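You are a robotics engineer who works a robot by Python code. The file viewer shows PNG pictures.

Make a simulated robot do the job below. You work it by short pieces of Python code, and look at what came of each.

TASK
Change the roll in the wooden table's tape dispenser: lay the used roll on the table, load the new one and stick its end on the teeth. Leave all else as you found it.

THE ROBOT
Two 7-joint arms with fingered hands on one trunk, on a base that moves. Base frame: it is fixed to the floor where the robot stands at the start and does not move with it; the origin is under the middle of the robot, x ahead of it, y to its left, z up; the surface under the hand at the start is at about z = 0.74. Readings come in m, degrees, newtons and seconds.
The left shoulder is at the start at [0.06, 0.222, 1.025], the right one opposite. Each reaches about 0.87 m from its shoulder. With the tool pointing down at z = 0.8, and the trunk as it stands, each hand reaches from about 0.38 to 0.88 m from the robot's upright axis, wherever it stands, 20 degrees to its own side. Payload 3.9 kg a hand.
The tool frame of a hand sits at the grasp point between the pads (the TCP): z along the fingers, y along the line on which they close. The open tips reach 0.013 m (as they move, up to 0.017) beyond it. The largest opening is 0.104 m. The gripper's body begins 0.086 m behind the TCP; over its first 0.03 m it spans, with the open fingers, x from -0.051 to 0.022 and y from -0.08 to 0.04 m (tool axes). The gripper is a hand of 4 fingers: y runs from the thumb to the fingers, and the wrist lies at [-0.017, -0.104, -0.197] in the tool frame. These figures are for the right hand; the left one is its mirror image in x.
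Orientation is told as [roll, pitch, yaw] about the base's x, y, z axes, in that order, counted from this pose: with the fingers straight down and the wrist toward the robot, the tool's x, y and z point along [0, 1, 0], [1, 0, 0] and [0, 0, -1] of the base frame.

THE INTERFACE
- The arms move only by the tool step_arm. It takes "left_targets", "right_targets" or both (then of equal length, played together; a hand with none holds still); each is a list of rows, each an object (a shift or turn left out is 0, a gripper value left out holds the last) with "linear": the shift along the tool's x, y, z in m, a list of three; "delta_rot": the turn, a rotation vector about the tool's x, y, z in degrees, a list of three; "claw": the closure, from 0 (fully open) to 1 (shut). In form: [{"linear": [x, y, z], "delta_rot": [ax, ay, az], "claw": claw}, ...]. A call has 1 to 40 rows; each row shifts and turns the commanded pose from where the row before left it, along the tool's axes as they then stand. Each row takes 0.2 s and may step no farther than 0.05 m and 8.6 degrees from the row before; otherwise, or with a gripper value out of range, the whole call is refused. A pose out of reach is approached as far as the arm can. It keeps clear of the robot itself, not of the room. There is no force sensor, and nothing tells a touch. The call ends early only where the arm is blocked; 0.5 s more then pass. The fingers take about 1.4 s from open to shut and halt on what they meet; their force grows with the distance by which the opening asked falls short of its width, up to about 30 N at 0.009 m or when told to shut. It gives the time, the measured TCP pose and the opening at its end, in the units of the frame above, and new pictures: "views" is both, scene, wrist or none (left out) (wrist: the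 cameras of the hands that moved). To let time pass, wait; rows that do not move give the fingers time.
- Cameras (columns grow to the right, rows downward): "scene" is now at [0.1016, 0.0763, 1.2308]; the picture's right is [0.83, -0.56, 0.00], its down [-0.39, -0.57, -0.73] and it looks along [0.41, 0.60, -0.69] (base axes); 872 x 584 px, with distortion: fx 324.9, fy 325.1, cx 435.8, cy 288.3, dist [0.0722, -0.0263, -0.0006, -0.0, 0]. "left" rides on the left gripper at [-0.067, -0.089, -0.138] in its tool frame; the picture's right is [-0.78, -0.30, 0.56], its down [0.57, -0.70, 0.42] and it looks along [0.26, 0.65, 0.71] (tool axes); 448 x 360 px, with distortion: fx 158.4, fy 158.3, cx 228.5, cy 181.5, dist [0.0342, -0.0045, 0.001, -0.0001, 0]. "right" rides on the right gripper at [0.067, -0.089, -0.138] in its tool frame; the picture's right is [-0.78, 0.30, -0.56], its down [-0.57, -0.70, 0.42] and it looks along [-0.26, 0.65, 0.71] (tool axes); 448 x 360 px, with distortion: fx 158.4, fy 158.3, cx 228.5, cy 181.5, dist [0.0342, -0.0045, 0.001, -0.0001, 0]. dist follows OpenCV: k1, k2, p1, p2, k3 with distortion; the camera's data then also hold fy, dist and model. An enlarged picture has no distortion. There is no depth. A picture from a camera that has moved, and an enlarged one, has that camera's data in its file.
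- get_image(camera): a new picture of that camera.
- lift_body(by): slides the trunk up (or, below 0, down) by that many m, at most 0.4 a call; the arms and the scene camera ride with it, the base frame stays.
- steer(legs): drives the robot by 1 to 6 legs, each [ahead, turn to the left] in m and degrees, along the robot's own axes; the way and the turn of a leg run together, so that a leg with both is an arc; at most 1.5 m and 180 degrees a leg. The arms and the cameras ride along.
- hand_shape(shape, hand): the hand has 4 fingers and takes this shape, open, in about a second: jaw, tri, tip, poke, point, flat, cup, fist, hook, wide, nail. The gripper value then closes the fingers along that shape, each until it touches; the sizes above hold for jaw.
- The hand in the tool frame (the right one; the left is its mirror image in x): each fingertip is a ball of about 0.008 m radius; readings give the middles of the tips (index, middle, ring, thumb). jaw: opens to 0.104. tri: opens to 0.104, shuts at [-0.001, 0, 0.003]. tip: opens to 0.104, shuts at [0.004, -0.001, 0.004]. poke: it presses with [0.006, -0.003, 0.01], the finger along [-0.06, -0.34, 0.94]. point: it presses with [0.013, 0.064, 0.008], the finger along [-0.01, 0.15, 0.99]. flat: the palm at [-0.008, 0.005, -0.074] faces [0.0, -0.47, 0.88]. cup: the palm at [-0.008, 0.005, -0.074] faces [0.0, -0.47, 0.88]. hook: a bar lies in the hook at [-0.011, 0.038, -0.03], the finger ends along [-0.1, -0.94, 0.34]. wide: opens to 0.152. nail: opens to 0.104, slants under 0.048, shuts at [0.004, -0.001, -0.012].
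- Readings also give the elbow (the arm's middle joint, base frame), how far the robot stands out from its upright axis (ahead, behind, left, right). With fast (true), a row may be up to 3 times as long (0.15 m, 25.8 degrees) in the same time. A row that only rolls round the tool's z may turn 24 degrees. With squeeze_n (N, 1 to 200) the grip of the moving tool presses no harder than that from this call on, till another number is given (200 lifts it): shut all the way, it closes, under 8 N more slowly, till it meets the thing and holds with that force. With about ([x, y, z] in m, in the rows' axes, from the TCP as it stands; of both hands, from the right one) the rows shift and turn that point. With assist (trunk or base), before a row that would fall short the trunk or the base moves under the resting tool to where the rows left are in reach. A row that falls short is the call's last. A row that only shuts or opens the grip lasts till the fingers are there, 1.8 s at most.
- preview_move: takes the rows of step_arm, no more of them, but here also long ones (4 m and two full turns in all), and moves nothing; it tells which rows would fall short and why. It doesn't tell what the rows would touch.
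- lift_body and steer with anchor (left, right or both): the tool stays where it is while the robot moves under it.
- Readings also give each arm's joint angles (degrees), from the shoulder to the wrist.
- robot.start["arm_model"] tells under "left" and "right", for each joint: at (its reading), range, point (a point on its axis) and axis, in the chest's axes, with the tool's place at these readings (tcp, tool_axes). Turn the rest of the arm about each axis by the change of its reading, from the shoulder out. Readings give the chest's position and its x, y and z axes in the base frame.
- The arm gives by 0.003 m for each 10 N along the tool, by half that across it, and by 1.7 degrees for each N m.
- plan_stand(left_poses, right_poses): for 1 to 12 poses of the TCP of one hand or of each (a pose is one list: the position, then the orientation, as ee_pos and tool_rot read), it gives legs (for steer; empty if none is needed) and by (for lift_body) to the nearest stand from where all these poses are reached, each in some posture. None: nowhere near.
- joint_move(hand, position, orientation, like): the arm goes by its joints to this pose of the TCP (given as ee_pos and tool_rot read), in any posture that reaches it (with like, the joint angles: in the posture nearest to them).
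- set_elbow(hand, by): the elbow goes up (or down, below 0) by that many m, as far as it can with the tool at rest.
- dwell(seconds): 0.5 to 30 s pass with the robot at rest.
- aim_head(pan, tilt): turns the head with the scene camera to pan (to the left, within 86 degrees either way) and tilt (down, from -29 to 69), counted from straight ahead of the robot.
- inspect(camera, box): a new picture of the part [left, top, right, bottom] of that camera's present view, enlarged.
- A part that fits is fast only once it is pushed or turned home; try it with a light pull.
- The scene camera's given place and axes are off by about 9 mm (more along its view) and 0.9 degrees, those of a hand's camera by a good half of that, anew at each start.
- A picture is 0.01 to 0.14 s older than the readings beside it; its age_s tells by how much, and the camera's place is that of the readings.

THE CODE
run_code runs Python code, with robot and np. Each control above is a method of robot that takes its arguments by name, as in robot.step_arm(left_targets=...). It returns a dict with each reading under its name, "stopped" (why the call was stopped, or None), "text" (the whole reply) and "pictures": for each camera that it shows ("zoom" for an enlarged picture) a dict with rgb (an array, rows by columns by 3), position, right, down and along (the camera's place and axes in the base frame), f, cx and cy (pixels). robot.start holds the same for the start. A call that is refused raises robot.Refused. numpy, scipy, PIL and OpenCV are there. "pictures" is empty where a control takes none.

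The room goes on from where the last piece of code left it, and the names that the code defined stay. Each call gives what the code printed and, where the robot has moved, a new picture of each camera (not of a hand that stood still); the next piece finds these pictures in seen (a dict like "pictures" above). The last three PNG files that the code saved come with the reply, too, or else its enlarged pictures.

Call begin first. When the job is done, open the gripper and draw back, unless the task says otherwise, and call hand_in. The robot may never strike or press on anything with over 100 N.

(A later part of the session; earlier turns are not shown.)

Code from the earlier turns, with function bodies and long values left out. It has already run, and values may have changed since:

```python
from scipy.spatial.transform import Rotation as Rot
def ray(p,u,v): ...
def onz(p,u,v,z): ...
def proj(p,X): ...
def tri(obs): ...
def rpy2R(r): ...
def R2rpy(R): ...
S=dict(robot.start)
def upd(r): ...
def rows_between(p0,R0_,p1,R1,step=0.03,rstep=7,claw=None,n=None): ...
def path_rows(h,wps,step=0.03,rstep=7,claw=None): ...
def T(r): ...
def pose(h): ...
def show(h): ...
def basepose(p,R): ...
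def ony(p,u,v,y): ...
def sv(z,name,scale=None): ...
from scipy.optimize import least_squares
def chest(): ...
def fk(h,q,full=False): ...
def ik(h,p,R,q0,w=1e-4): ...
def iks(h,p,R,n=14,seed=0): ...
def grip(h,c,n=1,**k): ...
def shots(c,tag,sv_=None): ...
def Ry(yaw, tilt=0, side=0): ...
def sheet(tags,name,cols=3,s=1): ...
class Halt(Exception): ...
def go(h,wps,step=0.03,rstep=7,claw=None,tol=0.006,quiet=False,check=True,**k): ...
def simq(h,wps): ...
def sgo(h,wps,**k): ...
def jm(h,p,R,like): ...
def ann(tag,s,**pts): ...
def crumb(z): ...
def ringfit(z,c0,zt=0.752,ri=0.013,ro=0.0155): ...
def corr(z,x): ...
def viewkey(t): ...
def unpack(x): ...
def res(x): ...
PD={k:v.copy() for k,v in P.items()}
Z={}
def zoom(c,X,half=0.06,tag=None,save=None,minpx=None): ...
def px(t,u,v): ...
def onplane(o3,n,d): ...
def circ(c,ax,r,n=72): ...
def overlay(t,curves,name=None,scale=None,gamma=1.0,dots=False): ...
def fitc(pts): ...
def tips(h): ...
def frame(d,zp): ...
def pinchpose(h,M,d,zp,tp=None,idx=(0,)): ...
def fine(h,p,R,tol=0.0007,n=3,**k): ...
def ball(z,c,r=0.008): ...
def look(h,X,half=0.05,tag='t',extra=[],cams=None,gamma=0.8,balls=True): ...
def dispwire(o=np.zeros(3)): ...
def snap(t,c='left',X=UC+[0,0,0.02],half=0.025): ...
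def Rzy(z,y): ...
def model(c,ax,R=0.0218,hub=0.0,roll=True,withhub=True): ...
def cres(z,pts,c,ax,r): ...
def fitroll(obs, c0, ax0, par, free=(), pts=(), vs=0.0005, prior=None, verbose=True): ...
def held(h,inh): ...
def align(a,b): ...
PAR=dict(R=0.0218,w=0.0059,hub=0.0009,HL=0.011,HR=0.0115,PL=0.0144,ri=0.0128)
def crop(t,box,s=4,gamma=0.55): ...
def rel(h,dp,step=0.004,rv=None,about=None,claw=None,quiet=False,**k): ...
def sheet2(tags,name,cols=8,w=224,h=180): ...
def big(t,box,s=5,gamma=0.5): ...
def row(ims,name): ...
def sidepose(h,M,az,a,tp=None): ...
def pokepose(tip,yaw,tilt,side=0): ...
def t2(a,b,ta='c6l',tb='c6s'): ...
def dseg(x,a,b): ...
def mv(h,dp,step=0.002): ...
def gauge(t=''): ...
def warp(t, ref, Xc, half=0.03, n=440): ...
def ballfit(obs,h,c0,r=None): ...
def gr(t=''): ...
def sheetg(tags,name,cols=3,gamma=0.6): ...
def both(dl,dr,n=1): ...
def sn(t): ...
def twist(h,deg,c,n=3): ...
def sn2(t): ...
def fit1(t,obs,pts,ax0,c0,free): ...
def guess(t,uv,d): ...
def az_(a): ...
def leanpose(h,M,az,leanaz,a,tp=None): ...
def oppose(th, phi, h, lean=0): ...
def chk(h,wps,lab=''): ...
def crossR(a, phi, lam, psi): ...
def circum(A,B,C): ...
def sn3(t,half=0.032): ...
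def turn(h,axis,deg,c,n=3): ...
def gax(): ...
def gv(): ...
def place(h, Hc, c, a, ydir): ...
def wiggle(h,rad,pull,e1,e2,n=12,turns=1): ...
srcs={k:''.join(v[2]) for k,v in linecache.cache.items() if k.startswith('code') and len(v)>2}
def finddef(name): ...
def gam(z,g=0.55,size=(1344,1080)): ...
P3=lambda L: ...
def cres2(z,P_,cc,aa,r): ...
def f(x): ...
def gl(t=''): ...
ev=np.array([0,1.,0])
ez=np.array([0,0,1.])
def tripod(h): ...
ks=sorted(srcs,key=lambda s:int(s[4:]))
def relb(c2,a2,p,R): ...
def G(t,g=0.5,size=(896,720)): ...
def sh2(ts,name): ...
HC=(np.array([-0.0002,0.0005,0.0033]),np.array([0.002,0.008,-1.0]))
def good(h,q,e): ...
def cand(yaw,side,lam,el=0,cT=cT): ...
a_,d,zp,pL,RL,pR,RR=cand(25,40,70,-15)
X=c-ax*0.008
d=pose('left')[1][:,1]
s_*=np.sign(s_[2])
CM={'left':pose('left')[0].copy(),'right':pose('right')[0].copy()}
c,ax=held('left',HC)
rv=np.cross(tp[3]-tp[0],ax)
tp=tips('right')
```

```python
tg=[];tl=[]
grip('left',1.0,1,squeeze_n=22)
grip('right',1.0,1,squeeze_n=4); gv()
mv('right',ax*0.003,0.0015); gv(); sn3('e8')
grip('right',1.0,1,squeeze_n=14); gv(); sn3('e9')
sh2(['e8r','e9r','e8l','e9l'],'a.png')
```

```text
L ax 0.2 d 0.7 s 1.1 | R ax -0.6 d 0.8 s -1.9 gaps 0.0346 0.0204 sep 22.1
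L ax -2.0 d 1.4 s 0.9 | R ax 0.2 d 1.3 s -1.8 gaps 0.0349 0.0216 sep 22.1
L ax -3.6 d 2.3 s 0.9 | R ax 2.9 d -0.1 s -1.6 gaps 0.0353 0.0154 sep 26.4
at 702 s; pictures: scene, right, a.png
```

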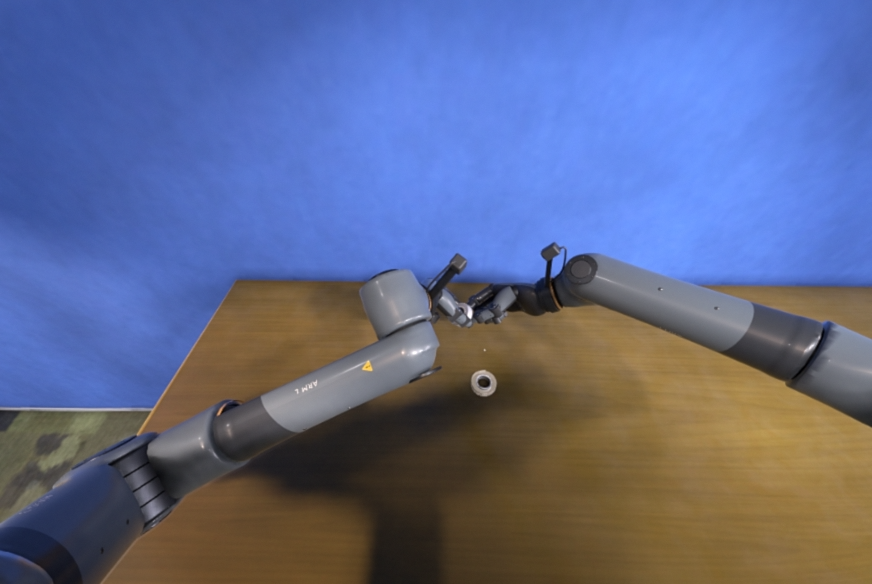

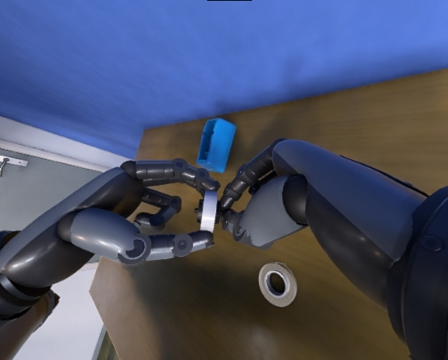

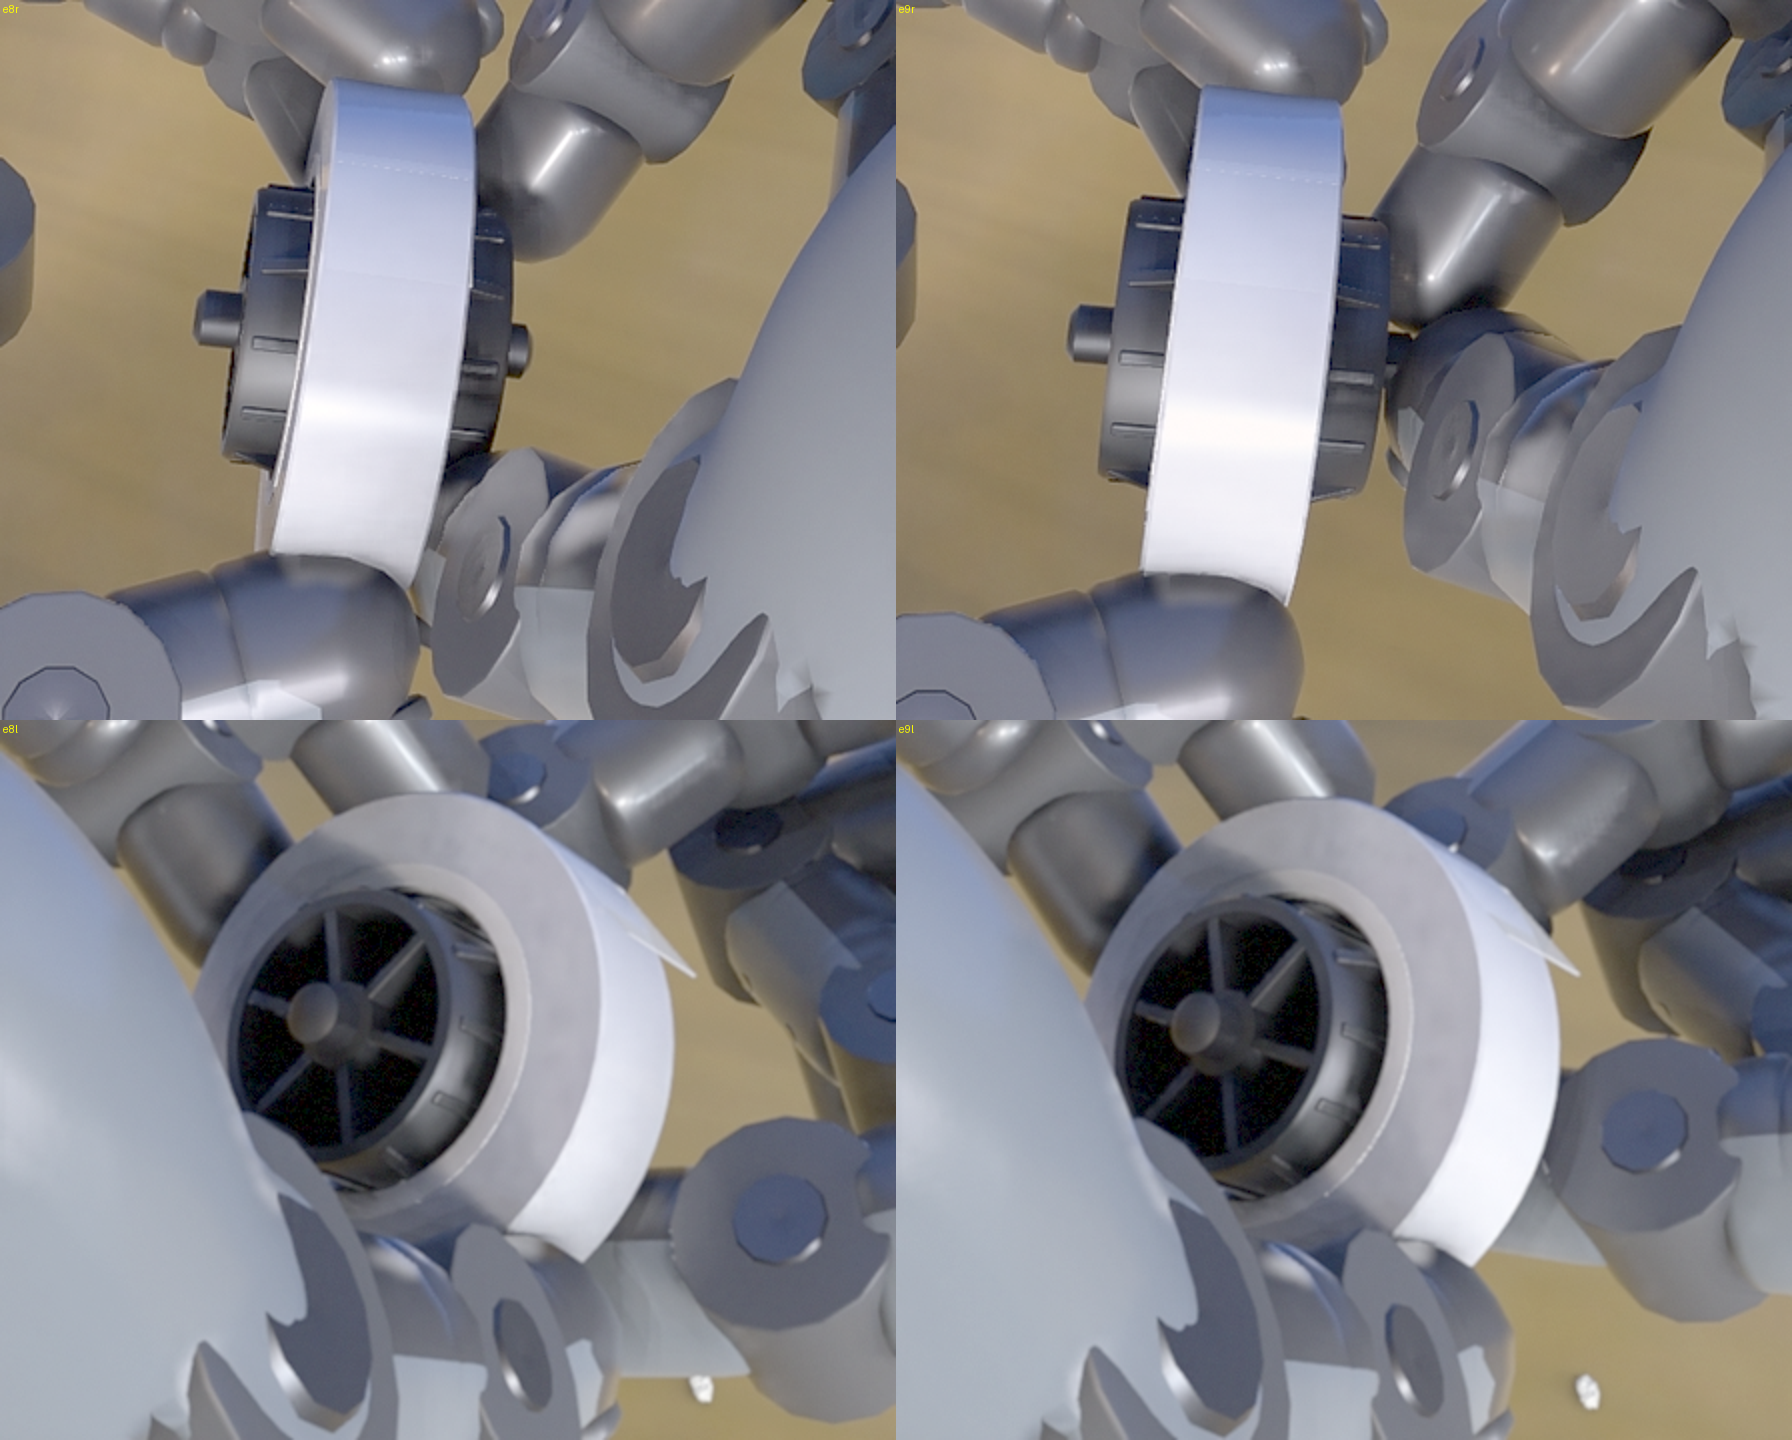

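```python
mv('right',-ax*0.012,0.003); grip('right',0.6,1,squeeze_n=10); rel('right',-zp*0.05-ax*0.01,step=0.015)
for t in ('h1_l','h3_l','h4_l'):
    z=Z[t]; print(t,'L',z['L'][0],R2rpy(z['L'][1]),'R',z['R'][0],R2rpy(z['R'][1]))
pL0,RL0=Z['h3_l']['L']; pR0,RR0=Z['h3_l']['R']; print('R in L',RL0.T@(pR0-pL0)); print(RL0.T@RR0); print(Z['h3_l']['tipsR'])
for k_ in ks:
    if "'h1'" in srcs[k_] or "'h2'" in srcs[k_] or "'k%d'" in srcs[k_] or "'g0'" in srcs[k_]:
        if int(k_[4:])<70: print('####',k_); print(srcs[k_][:1500])
```

```text
right pos [ 0.6957 -0.0369  0.8496] rpy [67.  30.  16.7] gap 0.0392 q [43.8, 65.2, -52.3, 94.9, 124.9, -48.7, 36.7] elbow [ 0.3835 -0.3731  1.0574] t 706.2
h1_l L [0.6466 0.1015 0.8494] [-65.2  -0.2   0.1] R [0.6526 0.0713 0.8621] [ 10.  -27.1  70. ]
h3_l L [0.6501 0.0817 0.8426] [-65.1  -0.2   0.3] R [0.6527 0.0714 0.8621] [ 10.  -27.1  69.9]
h4_l L [0.6501 0.0818 0.8426] [-65.2  -0.1   0. ] R [0.6529 0.0549 0.8986] [ 10.  -27.1  69.9]
R in L [-0.022   0.0025  0.0012]
[[-0.0299 -0.0609  0.9977]
 [-0.9501  0.3119 -0.0094]
 [-0.3106 -0.9482 -0.0672]]
[[0.0074, 0.0064, 0.0034], [-0.0111, -0.0026, -0.0568], [-0.0298, -0.0052, -0.0638], [-0.0012, -0.0143, 0.0029]]
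#### code39
grip('right',0.84); print(S['right_finger_gap'],S['right_fingertips'])
rel('right',[0,0.0007,-0.0095],step=0.003); print(tips('right')[[0,3]])
look('right',UC+[0,0,0.02],0.03,tag='g0',extra=dispwire(),cams=['right','left','scene'],balls=True)

#### code47
sgo('left',[(pL+0.018*ax,RL)],step=0.01)
c,ax=held('right',inR)
look('left',c,0.045,tag='h1',extra=model(c,ax,0.0218,0.0009),cams=['left','right','scene'])

#### code48
p,R=pose('left'); print(R.T@(c-p))
rel('left',pL-p,step=0.005); p,R=pose('left'); print(R.T@(c-p))
look('left',c,0.045,tag='h2',extra=[],cams=['left','right','scene'],balls=False)
at 706 s; pictures: scene, right
```

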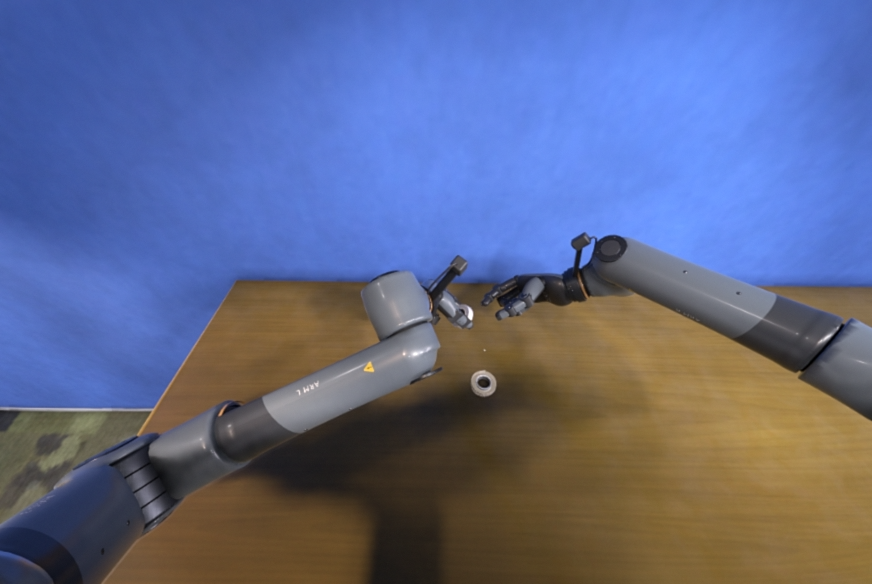

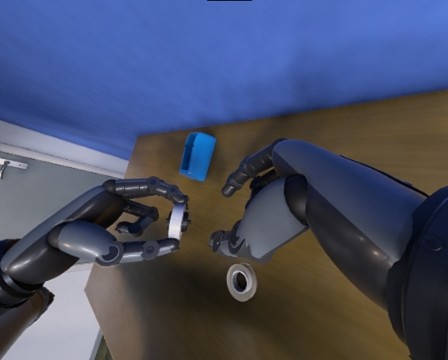

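```python
tpF=np.array([[0.0076,0.0080,0.0034],[0,0,0],[0,0,0],[-0.0012,-0.0135,0.0029]])
def hand2(yaw,side,el,az,cT,r=0.0195,Hc=None):
    Hc=HC if Hc is None else Hc
    d=az_(yaw); s=np.cross(ez,d); d=np.cos(np.radians(el))*d+np.sin(np.radians(el))*ez; up=np.cross(d,s)
    a=np.cos(np.radians(side))*up+np.sin(np.radians(side))*s
    pL,RL=place('left',Hc,cT,a,d)
    e=np.cos(np.radians(az))*RL[:,1]-np.sin(np.radians(az))*RL[:,0]; e-=a*(a@e); e/=np.linalg.norm(e)
    pR,RR=pinchpose('right',cT+e*r,a,-e,tp=tpF)
    return a,e,pL,RL,pR,RR
for yaw,side,el,az in ((0,65,0,90),(10,55,-10,110),(10,55,-20,115),(5,60,-15,115),(15,55,-20,115)):
    cT=np.array([0.66,0.06,0.85]); a_,e_,pL,RL,pR,RR=hand2(yaw,side,el,az,cT)
    print(yaw,side,el,az,R2rpy(RL).round(),R2rpy(RR).round()); chk('left',[(pL,RL)]); chk('right',[(pR+e_*0.06+[0,-0.03,0],RR),(pR,RR)])
```

```text
0 65 0 90 [-65.  -0.   0.] [ 11. -24.  65.]
 left [ 17.  46. -49. 117.  20. -20.  97.] err 0.0 elb [0.3  0.49 0.93] maxflex 122.0 min|q6| 20.0
 right [ 39.  61. -47. 116. 100. -36. -24.] err 0.0 elb [ 0.38 -0.36  1.03] maxflex 117.0 min|q6| 36.0
10 55 -10 110 [-55.  10.  10.] [  8. -36.  66.]
 left [ 18.  41. -47. 123.  18. -47. 103.] err 0.0 elb [0.31 0.47 0.91] maxflex 123.0 min|q6| 47.0
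 right [ 27.  58. -37. 116. 109. -31. -41.] err 0.0 elb [ 0.35 -0.37  0.99] maxflex 118.0 min|q6| 31.0
10 55 -20 115 [-55.  20.  10.] [ 13. -31.  60.]
 left [ 20.  40. -43. 122.  32. -54. 101.] err 0.0 elb [0.33 0.47 0.91] maxflex 122.0 min|q6| 54.0
 right [ 32.  61. -42. 117. 104. -29. -29.] err 0.0 elb [ 0.36 -0.37  1.01] maxflex 119.0 min|q6| 29.0
5 60 -15 115 [-60.  15.   5.] [  5. -31.  61.]
 left [ 18.  43. -44. 121.  33. -42.  97.] err 0.0 elb [0.32 0.48 0.92] maxflex 122.0 min|q6| 42.0
 right [ 32.  64. -48. 123.  81. -21. -13.] err 0.0 elb [ 0.35 -0.38  1.02] maxflex 128.0 min|q6| 21.0
15 55 -20 115 [-55.  20.  15.] [ 13. -31.  65.]
 left [ 18.  38. -44. 123.  24. -56. 107.] err 0.0 elb [0.32 0.46 0.9 ] maxflex 123.0 min|q6| 56.0
 right [ 32.  58. -39. 112. 111. -37. -38.] err 0.0 elb [ 0.36 -0.36  1.  ] maxflex 114.0 min|q6| 37.0
at 706 s; pictures: none, as the robot has not moved
```

```python
cT=np.array([0.66,0.06,0.85]); a_,e_,pL,RL,pR,RR=hand2(15,55,-20,115,cT)
grip('left',1.0,1,squeeze_n=16)
go('left',[(pL,RL)],step=0.015); fine('left',pL,RL)
grip('right',0.76,1,squeeze_n=10); print(S['right_finger_gap'],S['right_fingertips'])
go('right',[(pR+e_*0.06+[0,-0.04,0],RR),(pR+e_*0.03,RR)],step=0.015); fine('right',pR+e_*0.018,RR,step=0.006)
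c,ax=held('left',HC); X=c+e_*0.015
look('right',X,0.045,'h5',extra=model(c,ax,0.0222,-0.001),cams=['right','left','scene'],gamma=0.6)
```

```text
left pos [0.6594 0.063  0.8528] rpy [-54.7  19.7  15.7] gap 0.0341 q [17.8, 37.7, -43.8, 123.7, 23.9, -56.5, 107.0] elbow [0.3177 0.4588 0.9035] t 708.1
left pos [0.6579 0.0648 0.8528] rpy [-55.1  19.7  15.6] gap 0.0341 q [17.4, 37.7, -43.7, 123.8, 23.7, -56.1, 107.1] elbow [0.3189 0.4595 0.9039] t 709.4
0.0228 [[0.0082, 0.0152, 0.0029], [-0.0106, -0.0034, -0.0469], [-0.0302, -0.007, -0.0553], [-0.0005, -0.0174, 0.0018]]
right pos [0.6657 0.0338 0.8921] rpy [ 13.3 -31.1  65.3] gap 0.0242 q [32.6, 61.2, -36.6, 114.1, 113.9, -38.7, -36.7] elbow [ 0.3607 -0.3722  1.0146] t 714.7
right pos [0.6648 0.0396 0.8847] rpy [ 13.1 -31.8  65.4] gap 0.0242 q [31.9, 60.1, -37.1, 113.8, 113.0, -37.8, -37.6] elbow [ 0.3574 -0.3684  1.0073] t 716.7
at 717 s; pictures: scene, right, left, a.png, b.png, c.png
```

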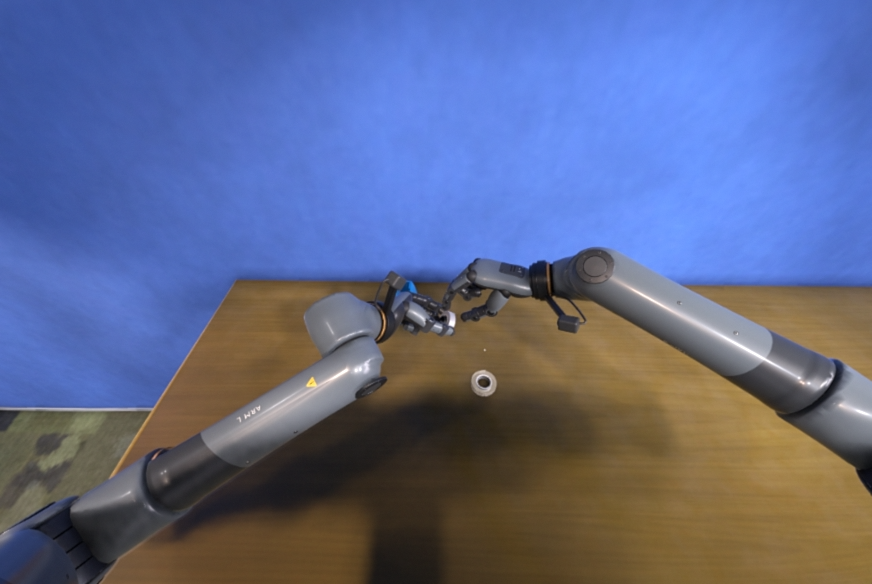

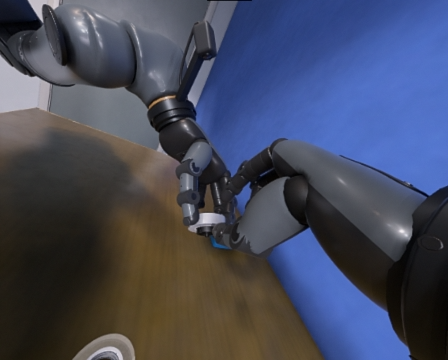

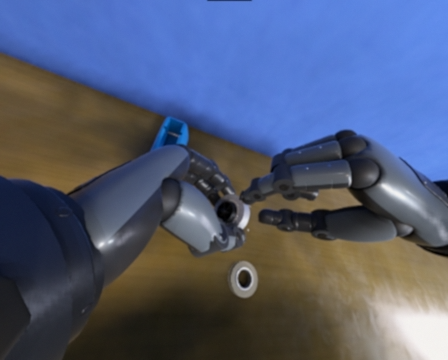

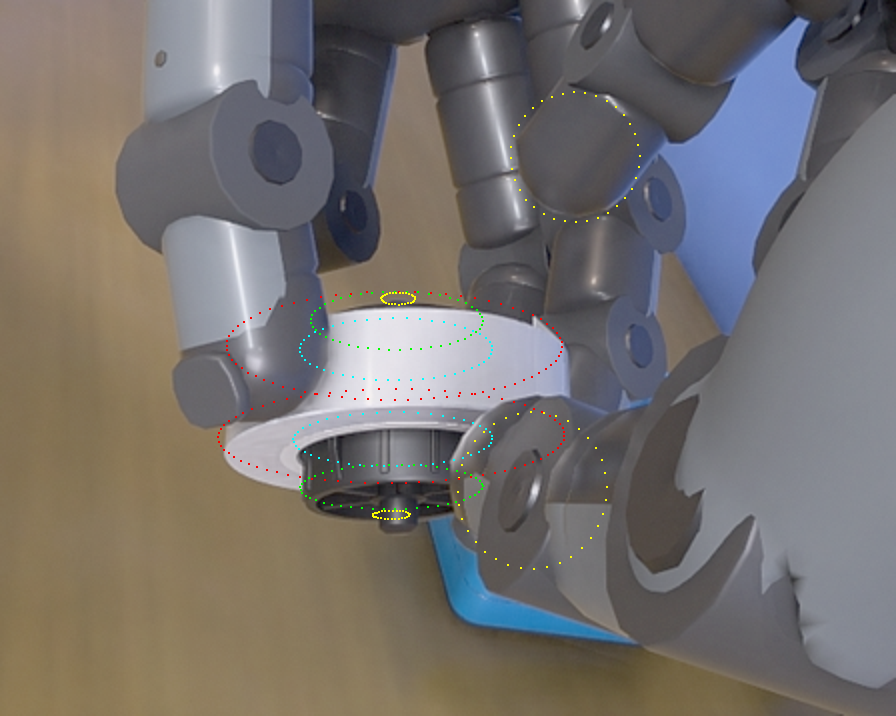

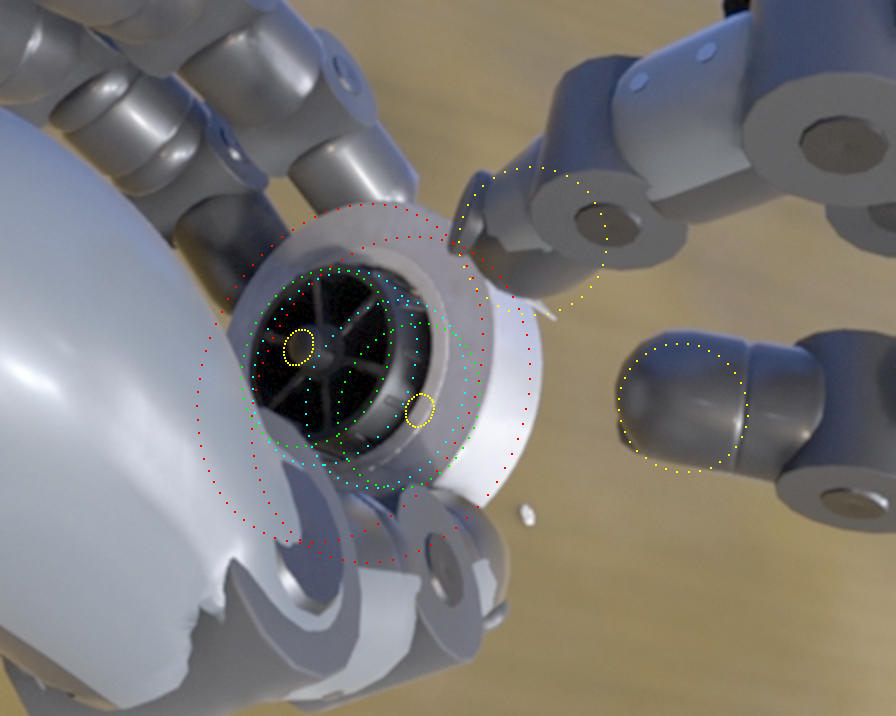

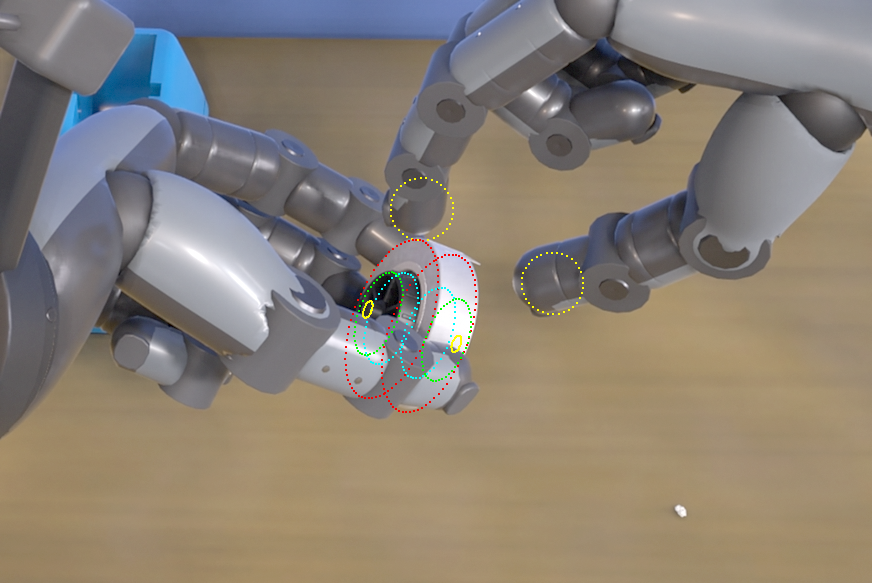

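```python
obs=[('h5_r','-w','R',[(223,452),(240,428),(300,414),(390,406),(470,411),(250,476),(295,488)]),
('h5_r','w','R',[(335,312),(400,308),(480,314),(530,325),(566,350)]),
('h5_r','hub-HL','HR',[(302,492),(330,474),(390,466),(450,472),(330,513),(380,520),(440,517)]),
('h5_l','w','R',[(230,340),(262,275),(320,220),(380,203),(430,215),(490,300),(492,370),(470,440),(435,487)]),
('h5_l','-w','R',[(540,340),(540,400),(515,465),(485,505)]),
('h5_s','w','R',[(385,265),(415,240),(438,260),(437,310),(425,345)]),
('h5_s','-w','R',[(470,262),(478,290),(472,330),(463,352)])]
P_=dict(PAR); P_['hub']=-0.0008; P_['HR']=0.0114
cc,aa,pp=fitroll(obs,c,ax,P_,pts=[('h5_r','hub-PL',(398,526))],vs=0.001,prior=3)
print((cc-c)*1e3)
p,R=pose('right'); 
c2,a2,_=fitroll(obs[:3],cc,aa,P_,pts=[('h5_r','hub-PL',(398,526))],vs=0.00001,prior=1); print('right cam only',(c2-c)*1e3)
print('in right tool',R.T@(cc-p),R.T@(c2-p),R.T@aa)
pT,_=pinchpose('right',cc+e_*0.0195,a_,-e_,tp=tpF); print(R.T@(pT-p))
```

```text
c [0.6605 0.0602 0.849 ] ax [-0.0292  0.85    0.5259] {} rms 1.88 sd [0.7  0.73 0.77 0.27 0.3 ] {'h5_l': array([ 0.1, -1.8, -0.2]), 'h5_r': array([-0.3,  1. ,  0.3]), 'h5_s': array([ 0.2,  0.4, -0.1])}
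[ 1.6419 -1.2402 -2.0223]
c [0.6599 0.0607 0.8497] ax [-0.0304  0.8459  0.5325] {} rms 2.48 sd [0.45 0.75 0.64 0.34 0.32] {'h5_r': array([-0.,  0.,  0.])}
right cam only [ 1.0568 -0.7265 -1.3154]
in right tool [ 0.0033 -0.0044  0.0411] [ 0.0041 -0.0039  0.0408] [0.381  0.9237 0.0413]
[ 0.0002 -0.0012  0.0185]
at 717 s; pictures: none, as the robot has not moved
```

```python
CM={'left':pose('left')[0].copy(),'right':pose('right')[0].copy()}
mv('right',R@np.array([0.0006,-0.001,0.0176]),0.004); gauge()
grip('right',1.0,1,squeeze_n=4); grip('right',1.0,1,squeeze_n=11); gauge(); show('right')
look('right',cc+e_*0.008,0.04,'h6',extra=[],cams=['right','left','scene'],gamma=0.6,balls=False)
```

```text
L [0. 0. 0.] z 0.8528 tips [0.8485 0.8597] | R [-0.7  0.2  0.5] tip [0.6633 0.0687 0.8775]
 L [-0.2 -0.2  0.1] z 0.8527 tips [0.8483 0.8596] | R [-0.5  0.5  0.1] tip [0.6612 0.059  0.8722]
right pos [0.6645 0.0484 0.8696] rpy [ 13.1 -31.8  65.4] gap 0.0066 q [31.7, 58.2, -38.8, 112.9, 111.3, -36.8, -38.0] elbow [ 0.3617 -0.3604  1.0025] t 720.3
at 720 s; pictures: scene, right, a.png, b.png, c.png
```

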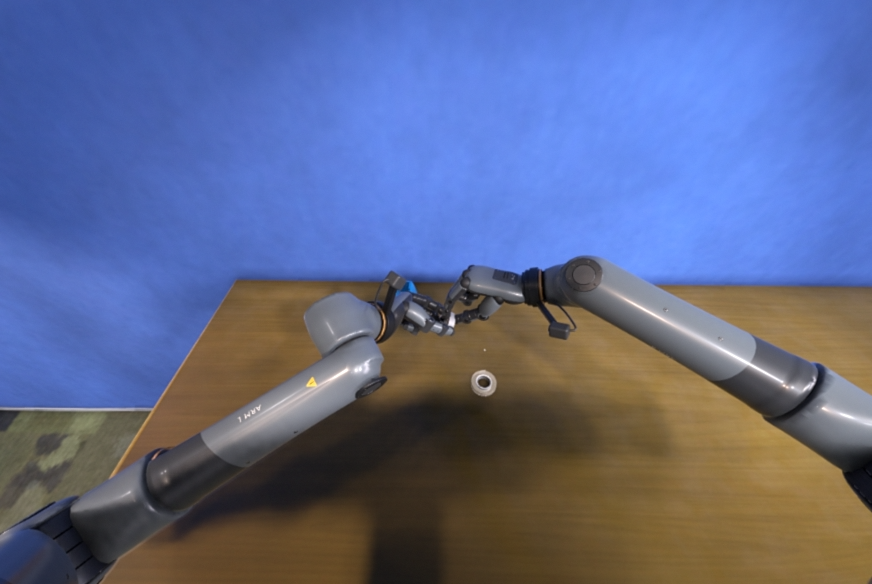

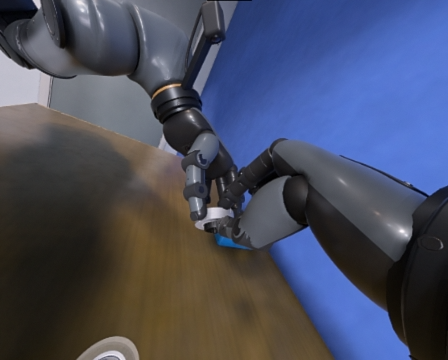

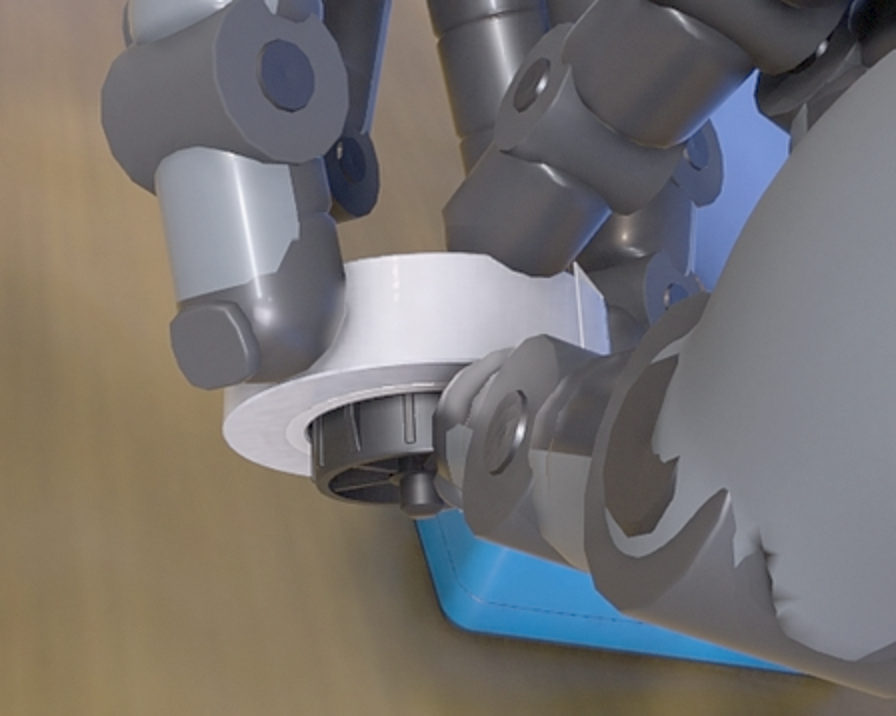

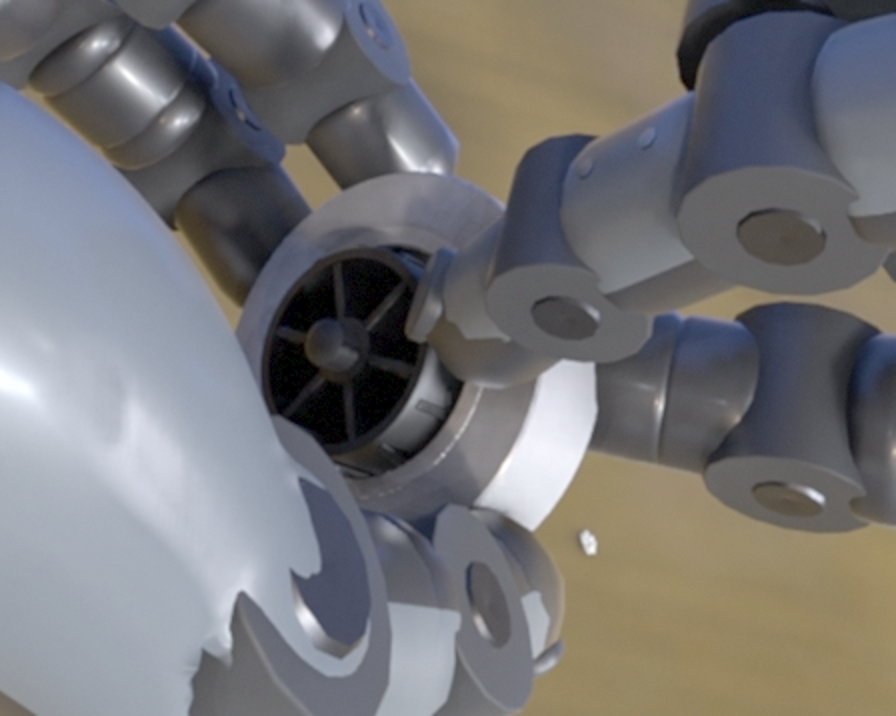

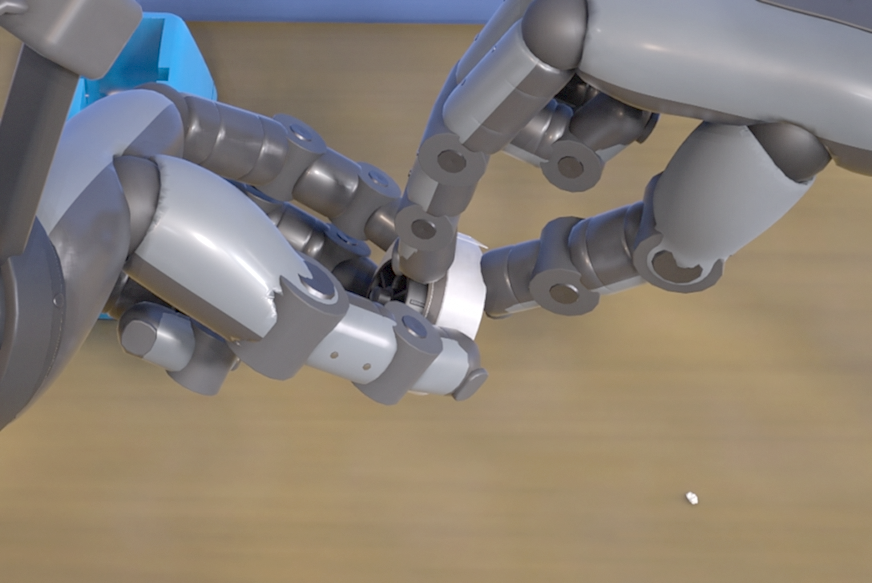

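```python
grip('left',0.42,1,squeeze_n=16); rel('left',a_*0.05+[0,0,0.0],step=0.01); show('right')
for t in ('g0_r','k0','k5'):
    z=Z[t]; print(t,z['cam'],'L',z['L'][0],R2rpy(z['L'][1]),'R',z['R'][0],R2rpy(z['R'][1]))
print(PD)
for k_ in ks:
    if 37<=int(k_[4:])<=44: print('####',k_); print(srcs[k_][:1200])
```

```text
left pos [0.6557 0.104  0.8785] rpy [-55.1  19.9  15.5] gap 0.0602 q [15.8, 45.3, -37.7, 129.5, 31.9, -56.5, 105.3] elbow [0.3077 0.4906 0.9212] t 723.2
right pos [0.6647 0.0486 0.8693] rpy [ 13.1 -31.8  65.4] gap 0.0071 q [31.7, 58.1, -38.8, 112.9, 111.3, -36.8, -38.1] elbow [ 0.3655 -0.3628  1.0014] t 723.2
g0_r right L [0.8007 0.2709 0.7877] [ -0.3 -25.1 -69.6] R [0.8098 0.1549 0.7992] [ 0.8 -2.1 74.3]
k0 left L [0.7985 0.27   0.7879] [ -0.2 -25.  -69.6] R [0.8097 0.1542 0.8032] [ 1.  -2.2 74.4]
k5 left L [0.7985 0.2701 0.7879] [ -0.2 -25.  -69.6] R [0.8111 0.155  0.8014] [ 0.9 -2.  74.4]
{'A': array([0.8354, 0.1683, 0.7851]), 'B': array([0.8355, 0.1447, 0.785 ]), 'FL': array([0.7526, 0.168 , 0.7819]), 'FR': array([0.7527, 0.1456, 0.7815]), 'SLb': array([0.8095, 0.1723, 0.7878]), 'SLf': array([0.8038, 0.1723, 0.7875]), 'SRb': array([0.8094, 0.141 , 0.7877]), 'SRf': array([0.8038, 0.1411, 0.7872]), 'crumb': array([ 0.6749, -0.0266,  0.7411]), 'ring': array([0.5648, 0.013 , 0.7519])}
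#### code37
rel('right',[-0.0012,0,-0.001])
r=grip('right',1.0,squeeze_n=6); upd(robot.dwell(seconds=0.5)); show('right'); print(S['right_fingertips'],tips('right')[[0,3]])
look('right',UC+[0,0,0.02],0.035,extra=dispwire(),cams=['right','left','scene'])

#### code38
rel('right',[0,0.0005,0.007],step=0.0015); print(S['right_fingertips'])
look('right',UC+[0,0,0.02],0.035,extra=dispwire(),cams=['right','left','scene'],balls=False)

#### code39
grip('right',0.84); print(S['right_finger_gap'],S['right_fingertips'])
rel('right',[0,0.0007,-0.0095],step=0.003); print(tips('right')[[0,3]])
look('right',UC+[0,0,0.02],0.03,tag='g0',extra=dispwire(),cams=['right','left','scene'],balls=True)

#### code40
rel('right',[0,0,-0.0015]); 
tg=[]
#### code41
tg=[]
for i,dz in enumerate([0.002,0.003,0.004]):
    rel('right',[0,0,dz],step=0.002); print(S['right_fingertips']); snap(f'k{i}',X=UC+[0,0,0.022],half=0.03)
sheet(tg,'a.png',3)
zoom('scene',UC+[0,0,0.02],0.03,None,'b.png'); zoom('right',UC+[0,0,0.02],0.035,None,'c.png');

#### code42
rel('right',[0,0,0.03],step=0.005); print(S['right_fingertips'])
c=UC+[0,-0.002,0.042]
zoom('left',c,0.035,'u1l','a.png');zoom('scene',c,0.03,'u1s','b.png'); zoom('right',c,0.035,'u1r','c.png');

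#### code43
p,R=pose('right')
sgo('right',[([0.76,0.12,0.85],R),([0.64,0.08,0.86],R)],step=0.015)
#### code44
a,ea=tri([px('u1l',408,442),px('u1s',393,294)]); b,eb=tri([px('u1r',453,520),px('u1s',482,291)]); print(a,ea,b,eb,np.linalg.norm(a-b))
at 723 s; pictures: scene, left
```

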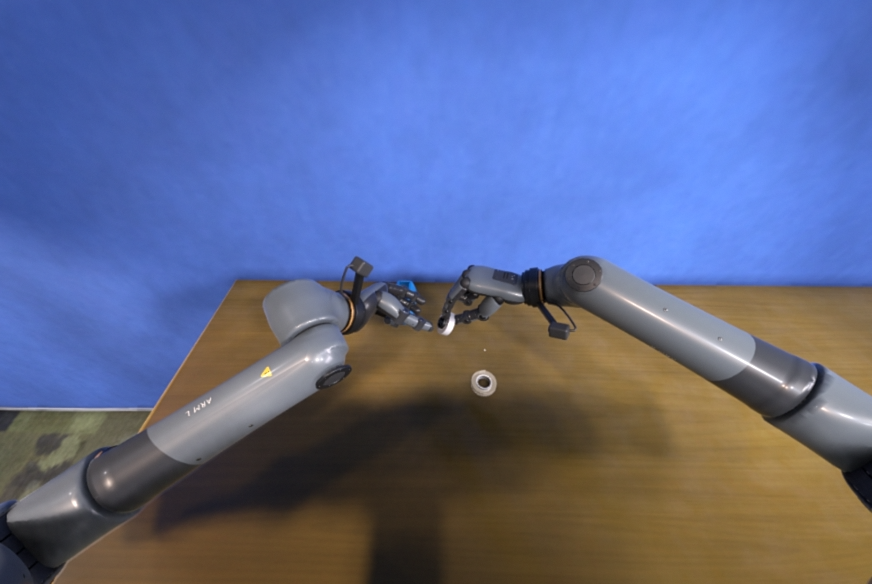

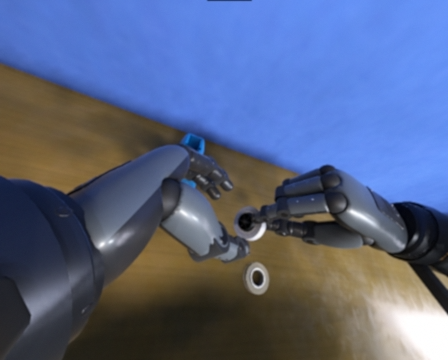

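```python
grip('left',0.9,1)
wL=[(np.array([0.68,0.20,0.90]),Ry(-30,15)),(np.array([0.77,0.28,0.86]),Ry(-70,25)),(np.array([0.79,0.275,0.795]),Ry(-70,25))]; chk('left',wL); go('left',wL,step=0.025)
HRt=(np.array([0.0027,-0.0034,0.0235]),np.array([0.35,0.935,0.05]))
AX0=np.array([0.8063,0.1566,0.7757])
def rplace(c,Hc,lean=0):
    # right hand pose with the roll's axis along +v and the pinch above the centre (lean>0: pinch toward the robot)
    A=frame(Hc[1],[0,0,1.]); B=frame(ev,[np.sin(np.radians(lean)),0,-np.cos(np.radians(lean))]); R=B@A.T
    return np.array(c)-R@Hc[0],R
p1,R1=rplace(AX0+[0,0,0.05],HRt); print(p1,R2rpy(R1))
wR=[(np.array([0.72,0.10,0.87]),R1),(p1,R1)]; chk('right',wR); go('right',wR,step=0.02)
c,ax=held('right',HRt); X=AX0+[-0.005,0,0.028]
for cm,nm in (('right','a.png'),('left','b.png'),('scene','c.png')):
    z=zoom(cm,X,0.05,'l0'+cm[0]); overlay(z,model(c,ax,0.0222,-0.0008)+dispwire(),nm,gamma=0.7)
```

```text
left [ 40.  49. -34.  72. 117. -58. -71.] err 0.0001 elb [0.4  0.49 1.  ] maxflex 133.0 min|q6| 29.0
left pos [0.7907 0.2745 0.7963] rpy [ -0.1 -24.6 -69.7] gap 0.0097 q [43.3, 52.6, -41.1, 71.4, 123.9, -54.7, -72.6] elbow [0.4056 0.4958 1.0129] t 729.8
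[0.81   0.1577 0.8493] [ 1.0059 -2.685  69.454 ]
 right [ 70.  24. -60.  66.  85. -55. -22.] err 0.0 elb [ 0.51 -0.17  1.05] maxflex 110.0 min|q6| 43.0
right pos [0.8098 0.1615 0.8499] rpy [ 1.4 -2.6 69.4] gap 0.0084 q [71.5, 23.7, -61.7, 64.5, 87.8, -53.8, -22.5] elbow [ 0.5113 -0.1647  1.0608] t 732.5
at 733 s; pictures: scene, right, left, a.png, b.png, c.png
```

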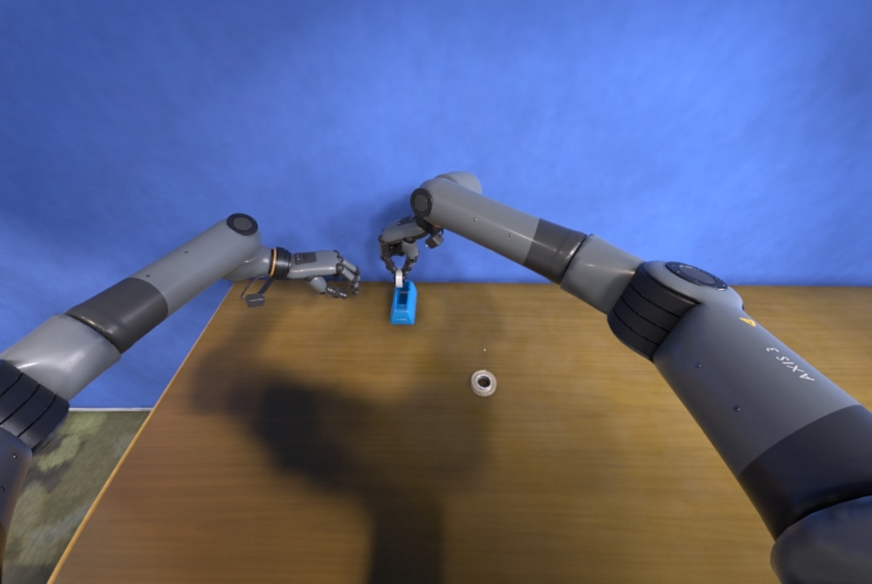

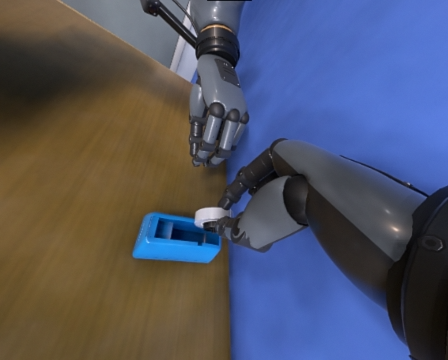

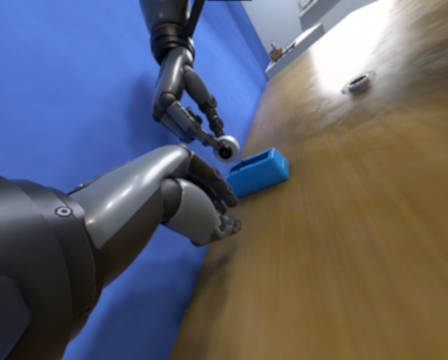

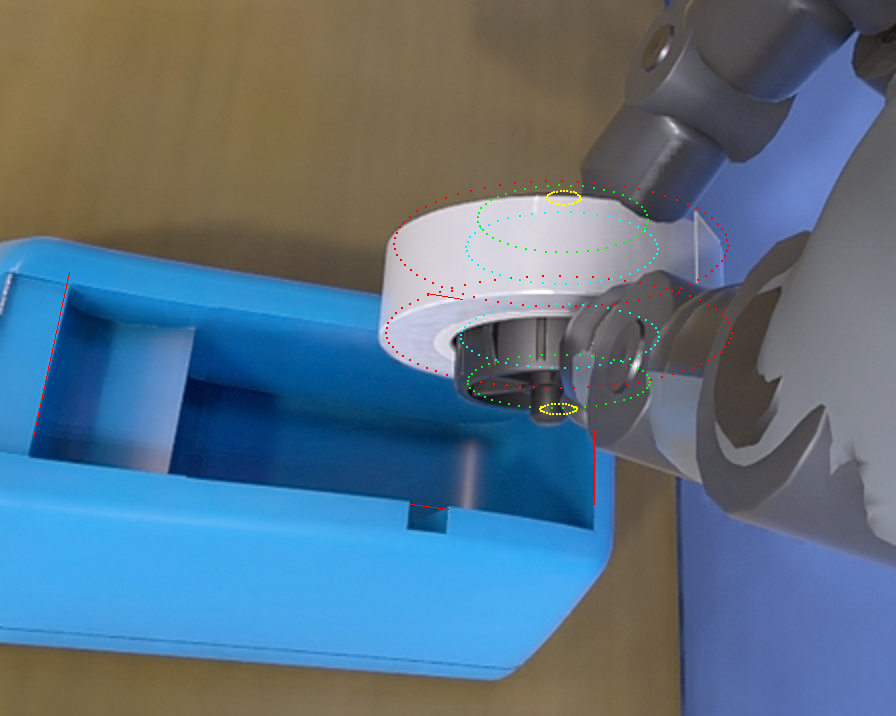

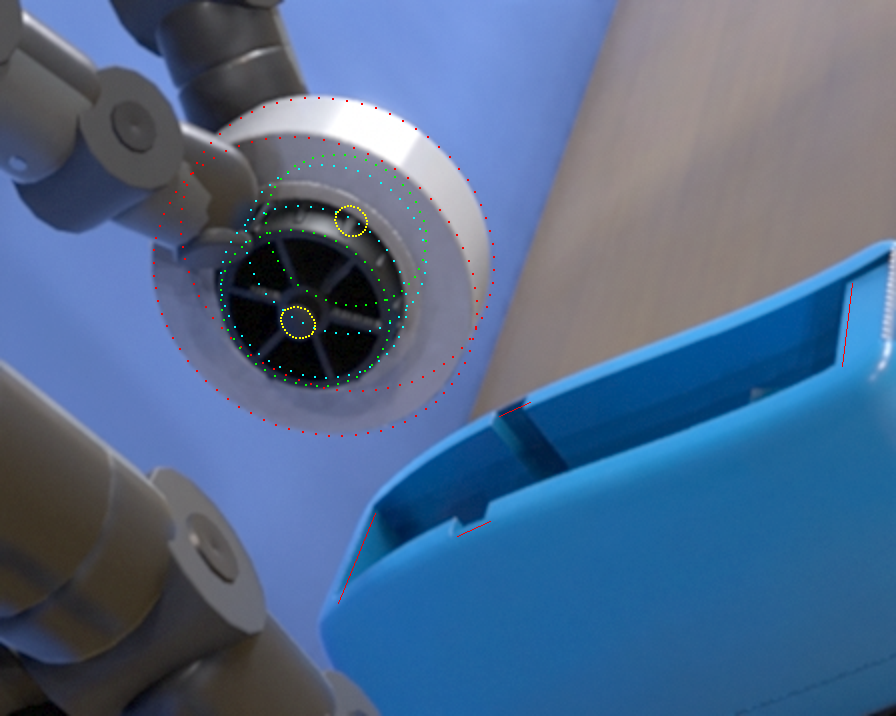

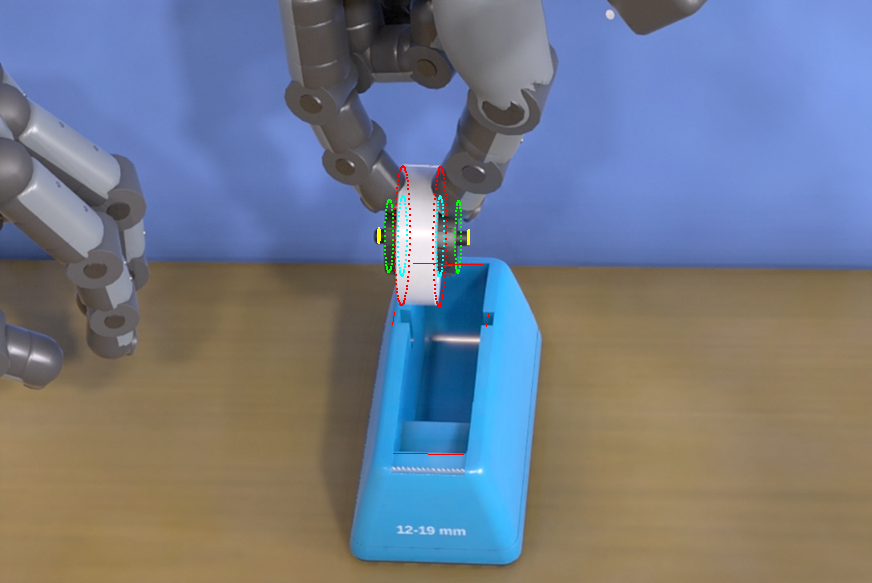

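```python
def regdisp(ob,P0=None):
    P0=PD if P0 is None else P0; cen=np.array([0.8,0.1566,0])
    def tr(x,q):
        return Rot.from_euler('z',x[3],degrees=True).apply(q-cen)+cen+x[:3]*1e-3
    def f(x):
        r=[]
        for t,n,uv in ob:
            z,u,v=px(t,*uv); r+=list(proj(z,tr(x,P0[n]))[0]-[u,v])
        return np.r_[r,x[2]*2]
    s=least_squares(f,np.zeros(4),loss='soft_l1'); print('disp shift',s.x.round(2),'rms',np.sqrt(np.mean(s.fun**2)).round(2))
    return {k:(tr(s.x,q) if k not in('crumb','ring') else q) for k,q in P0.items()},s.x
obR=[('l0r','SRf',(408,529)),('l0r','SRb',(447,533)),('l0r','B',(594,529)),('l0r','FR',(30,456)),('l0r','FL',(68,287))]
obL=[('l0l','SRf',(526,400)),('l0l','SRb',(498,411)),('l0l','SLf',(485,519)),('l0l','SLb',(455,531)),('l0l','B',(374,506))]
obS=[('l0s','SLb',(401,310)),('l0s','SLf',(399,323)),('l0s','SRb',(494,312)),('l0s','SRf',(493,326)),('l0s','B',(489,264)),('l0s','FL',(400,452)),('l0s','FR',(468,454))]
for o in (obR,obL,obS): regdisp(o)
PD1,x=regdisp(obR+obL+obS); print({k:v.round(4) for k,v in PD1.items()})
a1,e1=tri([px('l0l',296,324),px('l0s',375,237)]); b1_,e2=tri([px('l0r',546,419),px('l0s',470,238)]); print(a1,e1,b1_,e2,np.linalg.norm(a1-b1_),(a1+b1_)/2,(a1-b1_)/np.linalg.norm(a1-b1_), c,ax)
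row([crop('l0s',[340,150,560,350],8,0.7),crop('l0l',[400,360,620,560],8,0.6)],'a.png')
```

```text
disp shift [ 0.17 -3.12  0.04 -0.95] rms 0.39
disp shift [ 1.31 -2.15 -0.09 -0.97] rms 0.67
disp shift [ 0.61 -1.99 -0.01 -0.44] rms 0.6
disp shift [ 0.74 -2.25 -0.23 -0.41] rms 1.6
{'A': array([0.8362, 0.1658, 0.7849]), 'B': array([0.8362, 0.1421, 0.7848]), 'FL': array([0.7534, 0.1661, 0.7817]), 'FR': array([0.7534, 0.1437, 0.7812]), 'SLb': array([0.8104, 0.17  , 0.7875]), 'SLf': array([0.8047, 0.1701, 0.7872]), 'SRb': array([0.81  , 0.1386, 0.7874]), 'SRf': array([0.8045, 0.1388, 0.7869]), 'crumb': array([ 0.6749, -0.0266,  0.7411]), 'ring': array([0.5648, 0.013 , 0.7519])}
[0.8054 0.1753 0.8266] [0.0002166227941449236, 0.0002166227941449263] [0.804  0.1442 0.8273] [0.0006411393356999931, 0.0006411393356999082] 0.031087869965017337 [0.8047 0.1597 0.8269] [ 0.0449  0.9988 -0.0218] [0.8059 0.1605 0.8263] [0.0006 0.9996 0.001 ]
at 733 s; pictures: a.png
```

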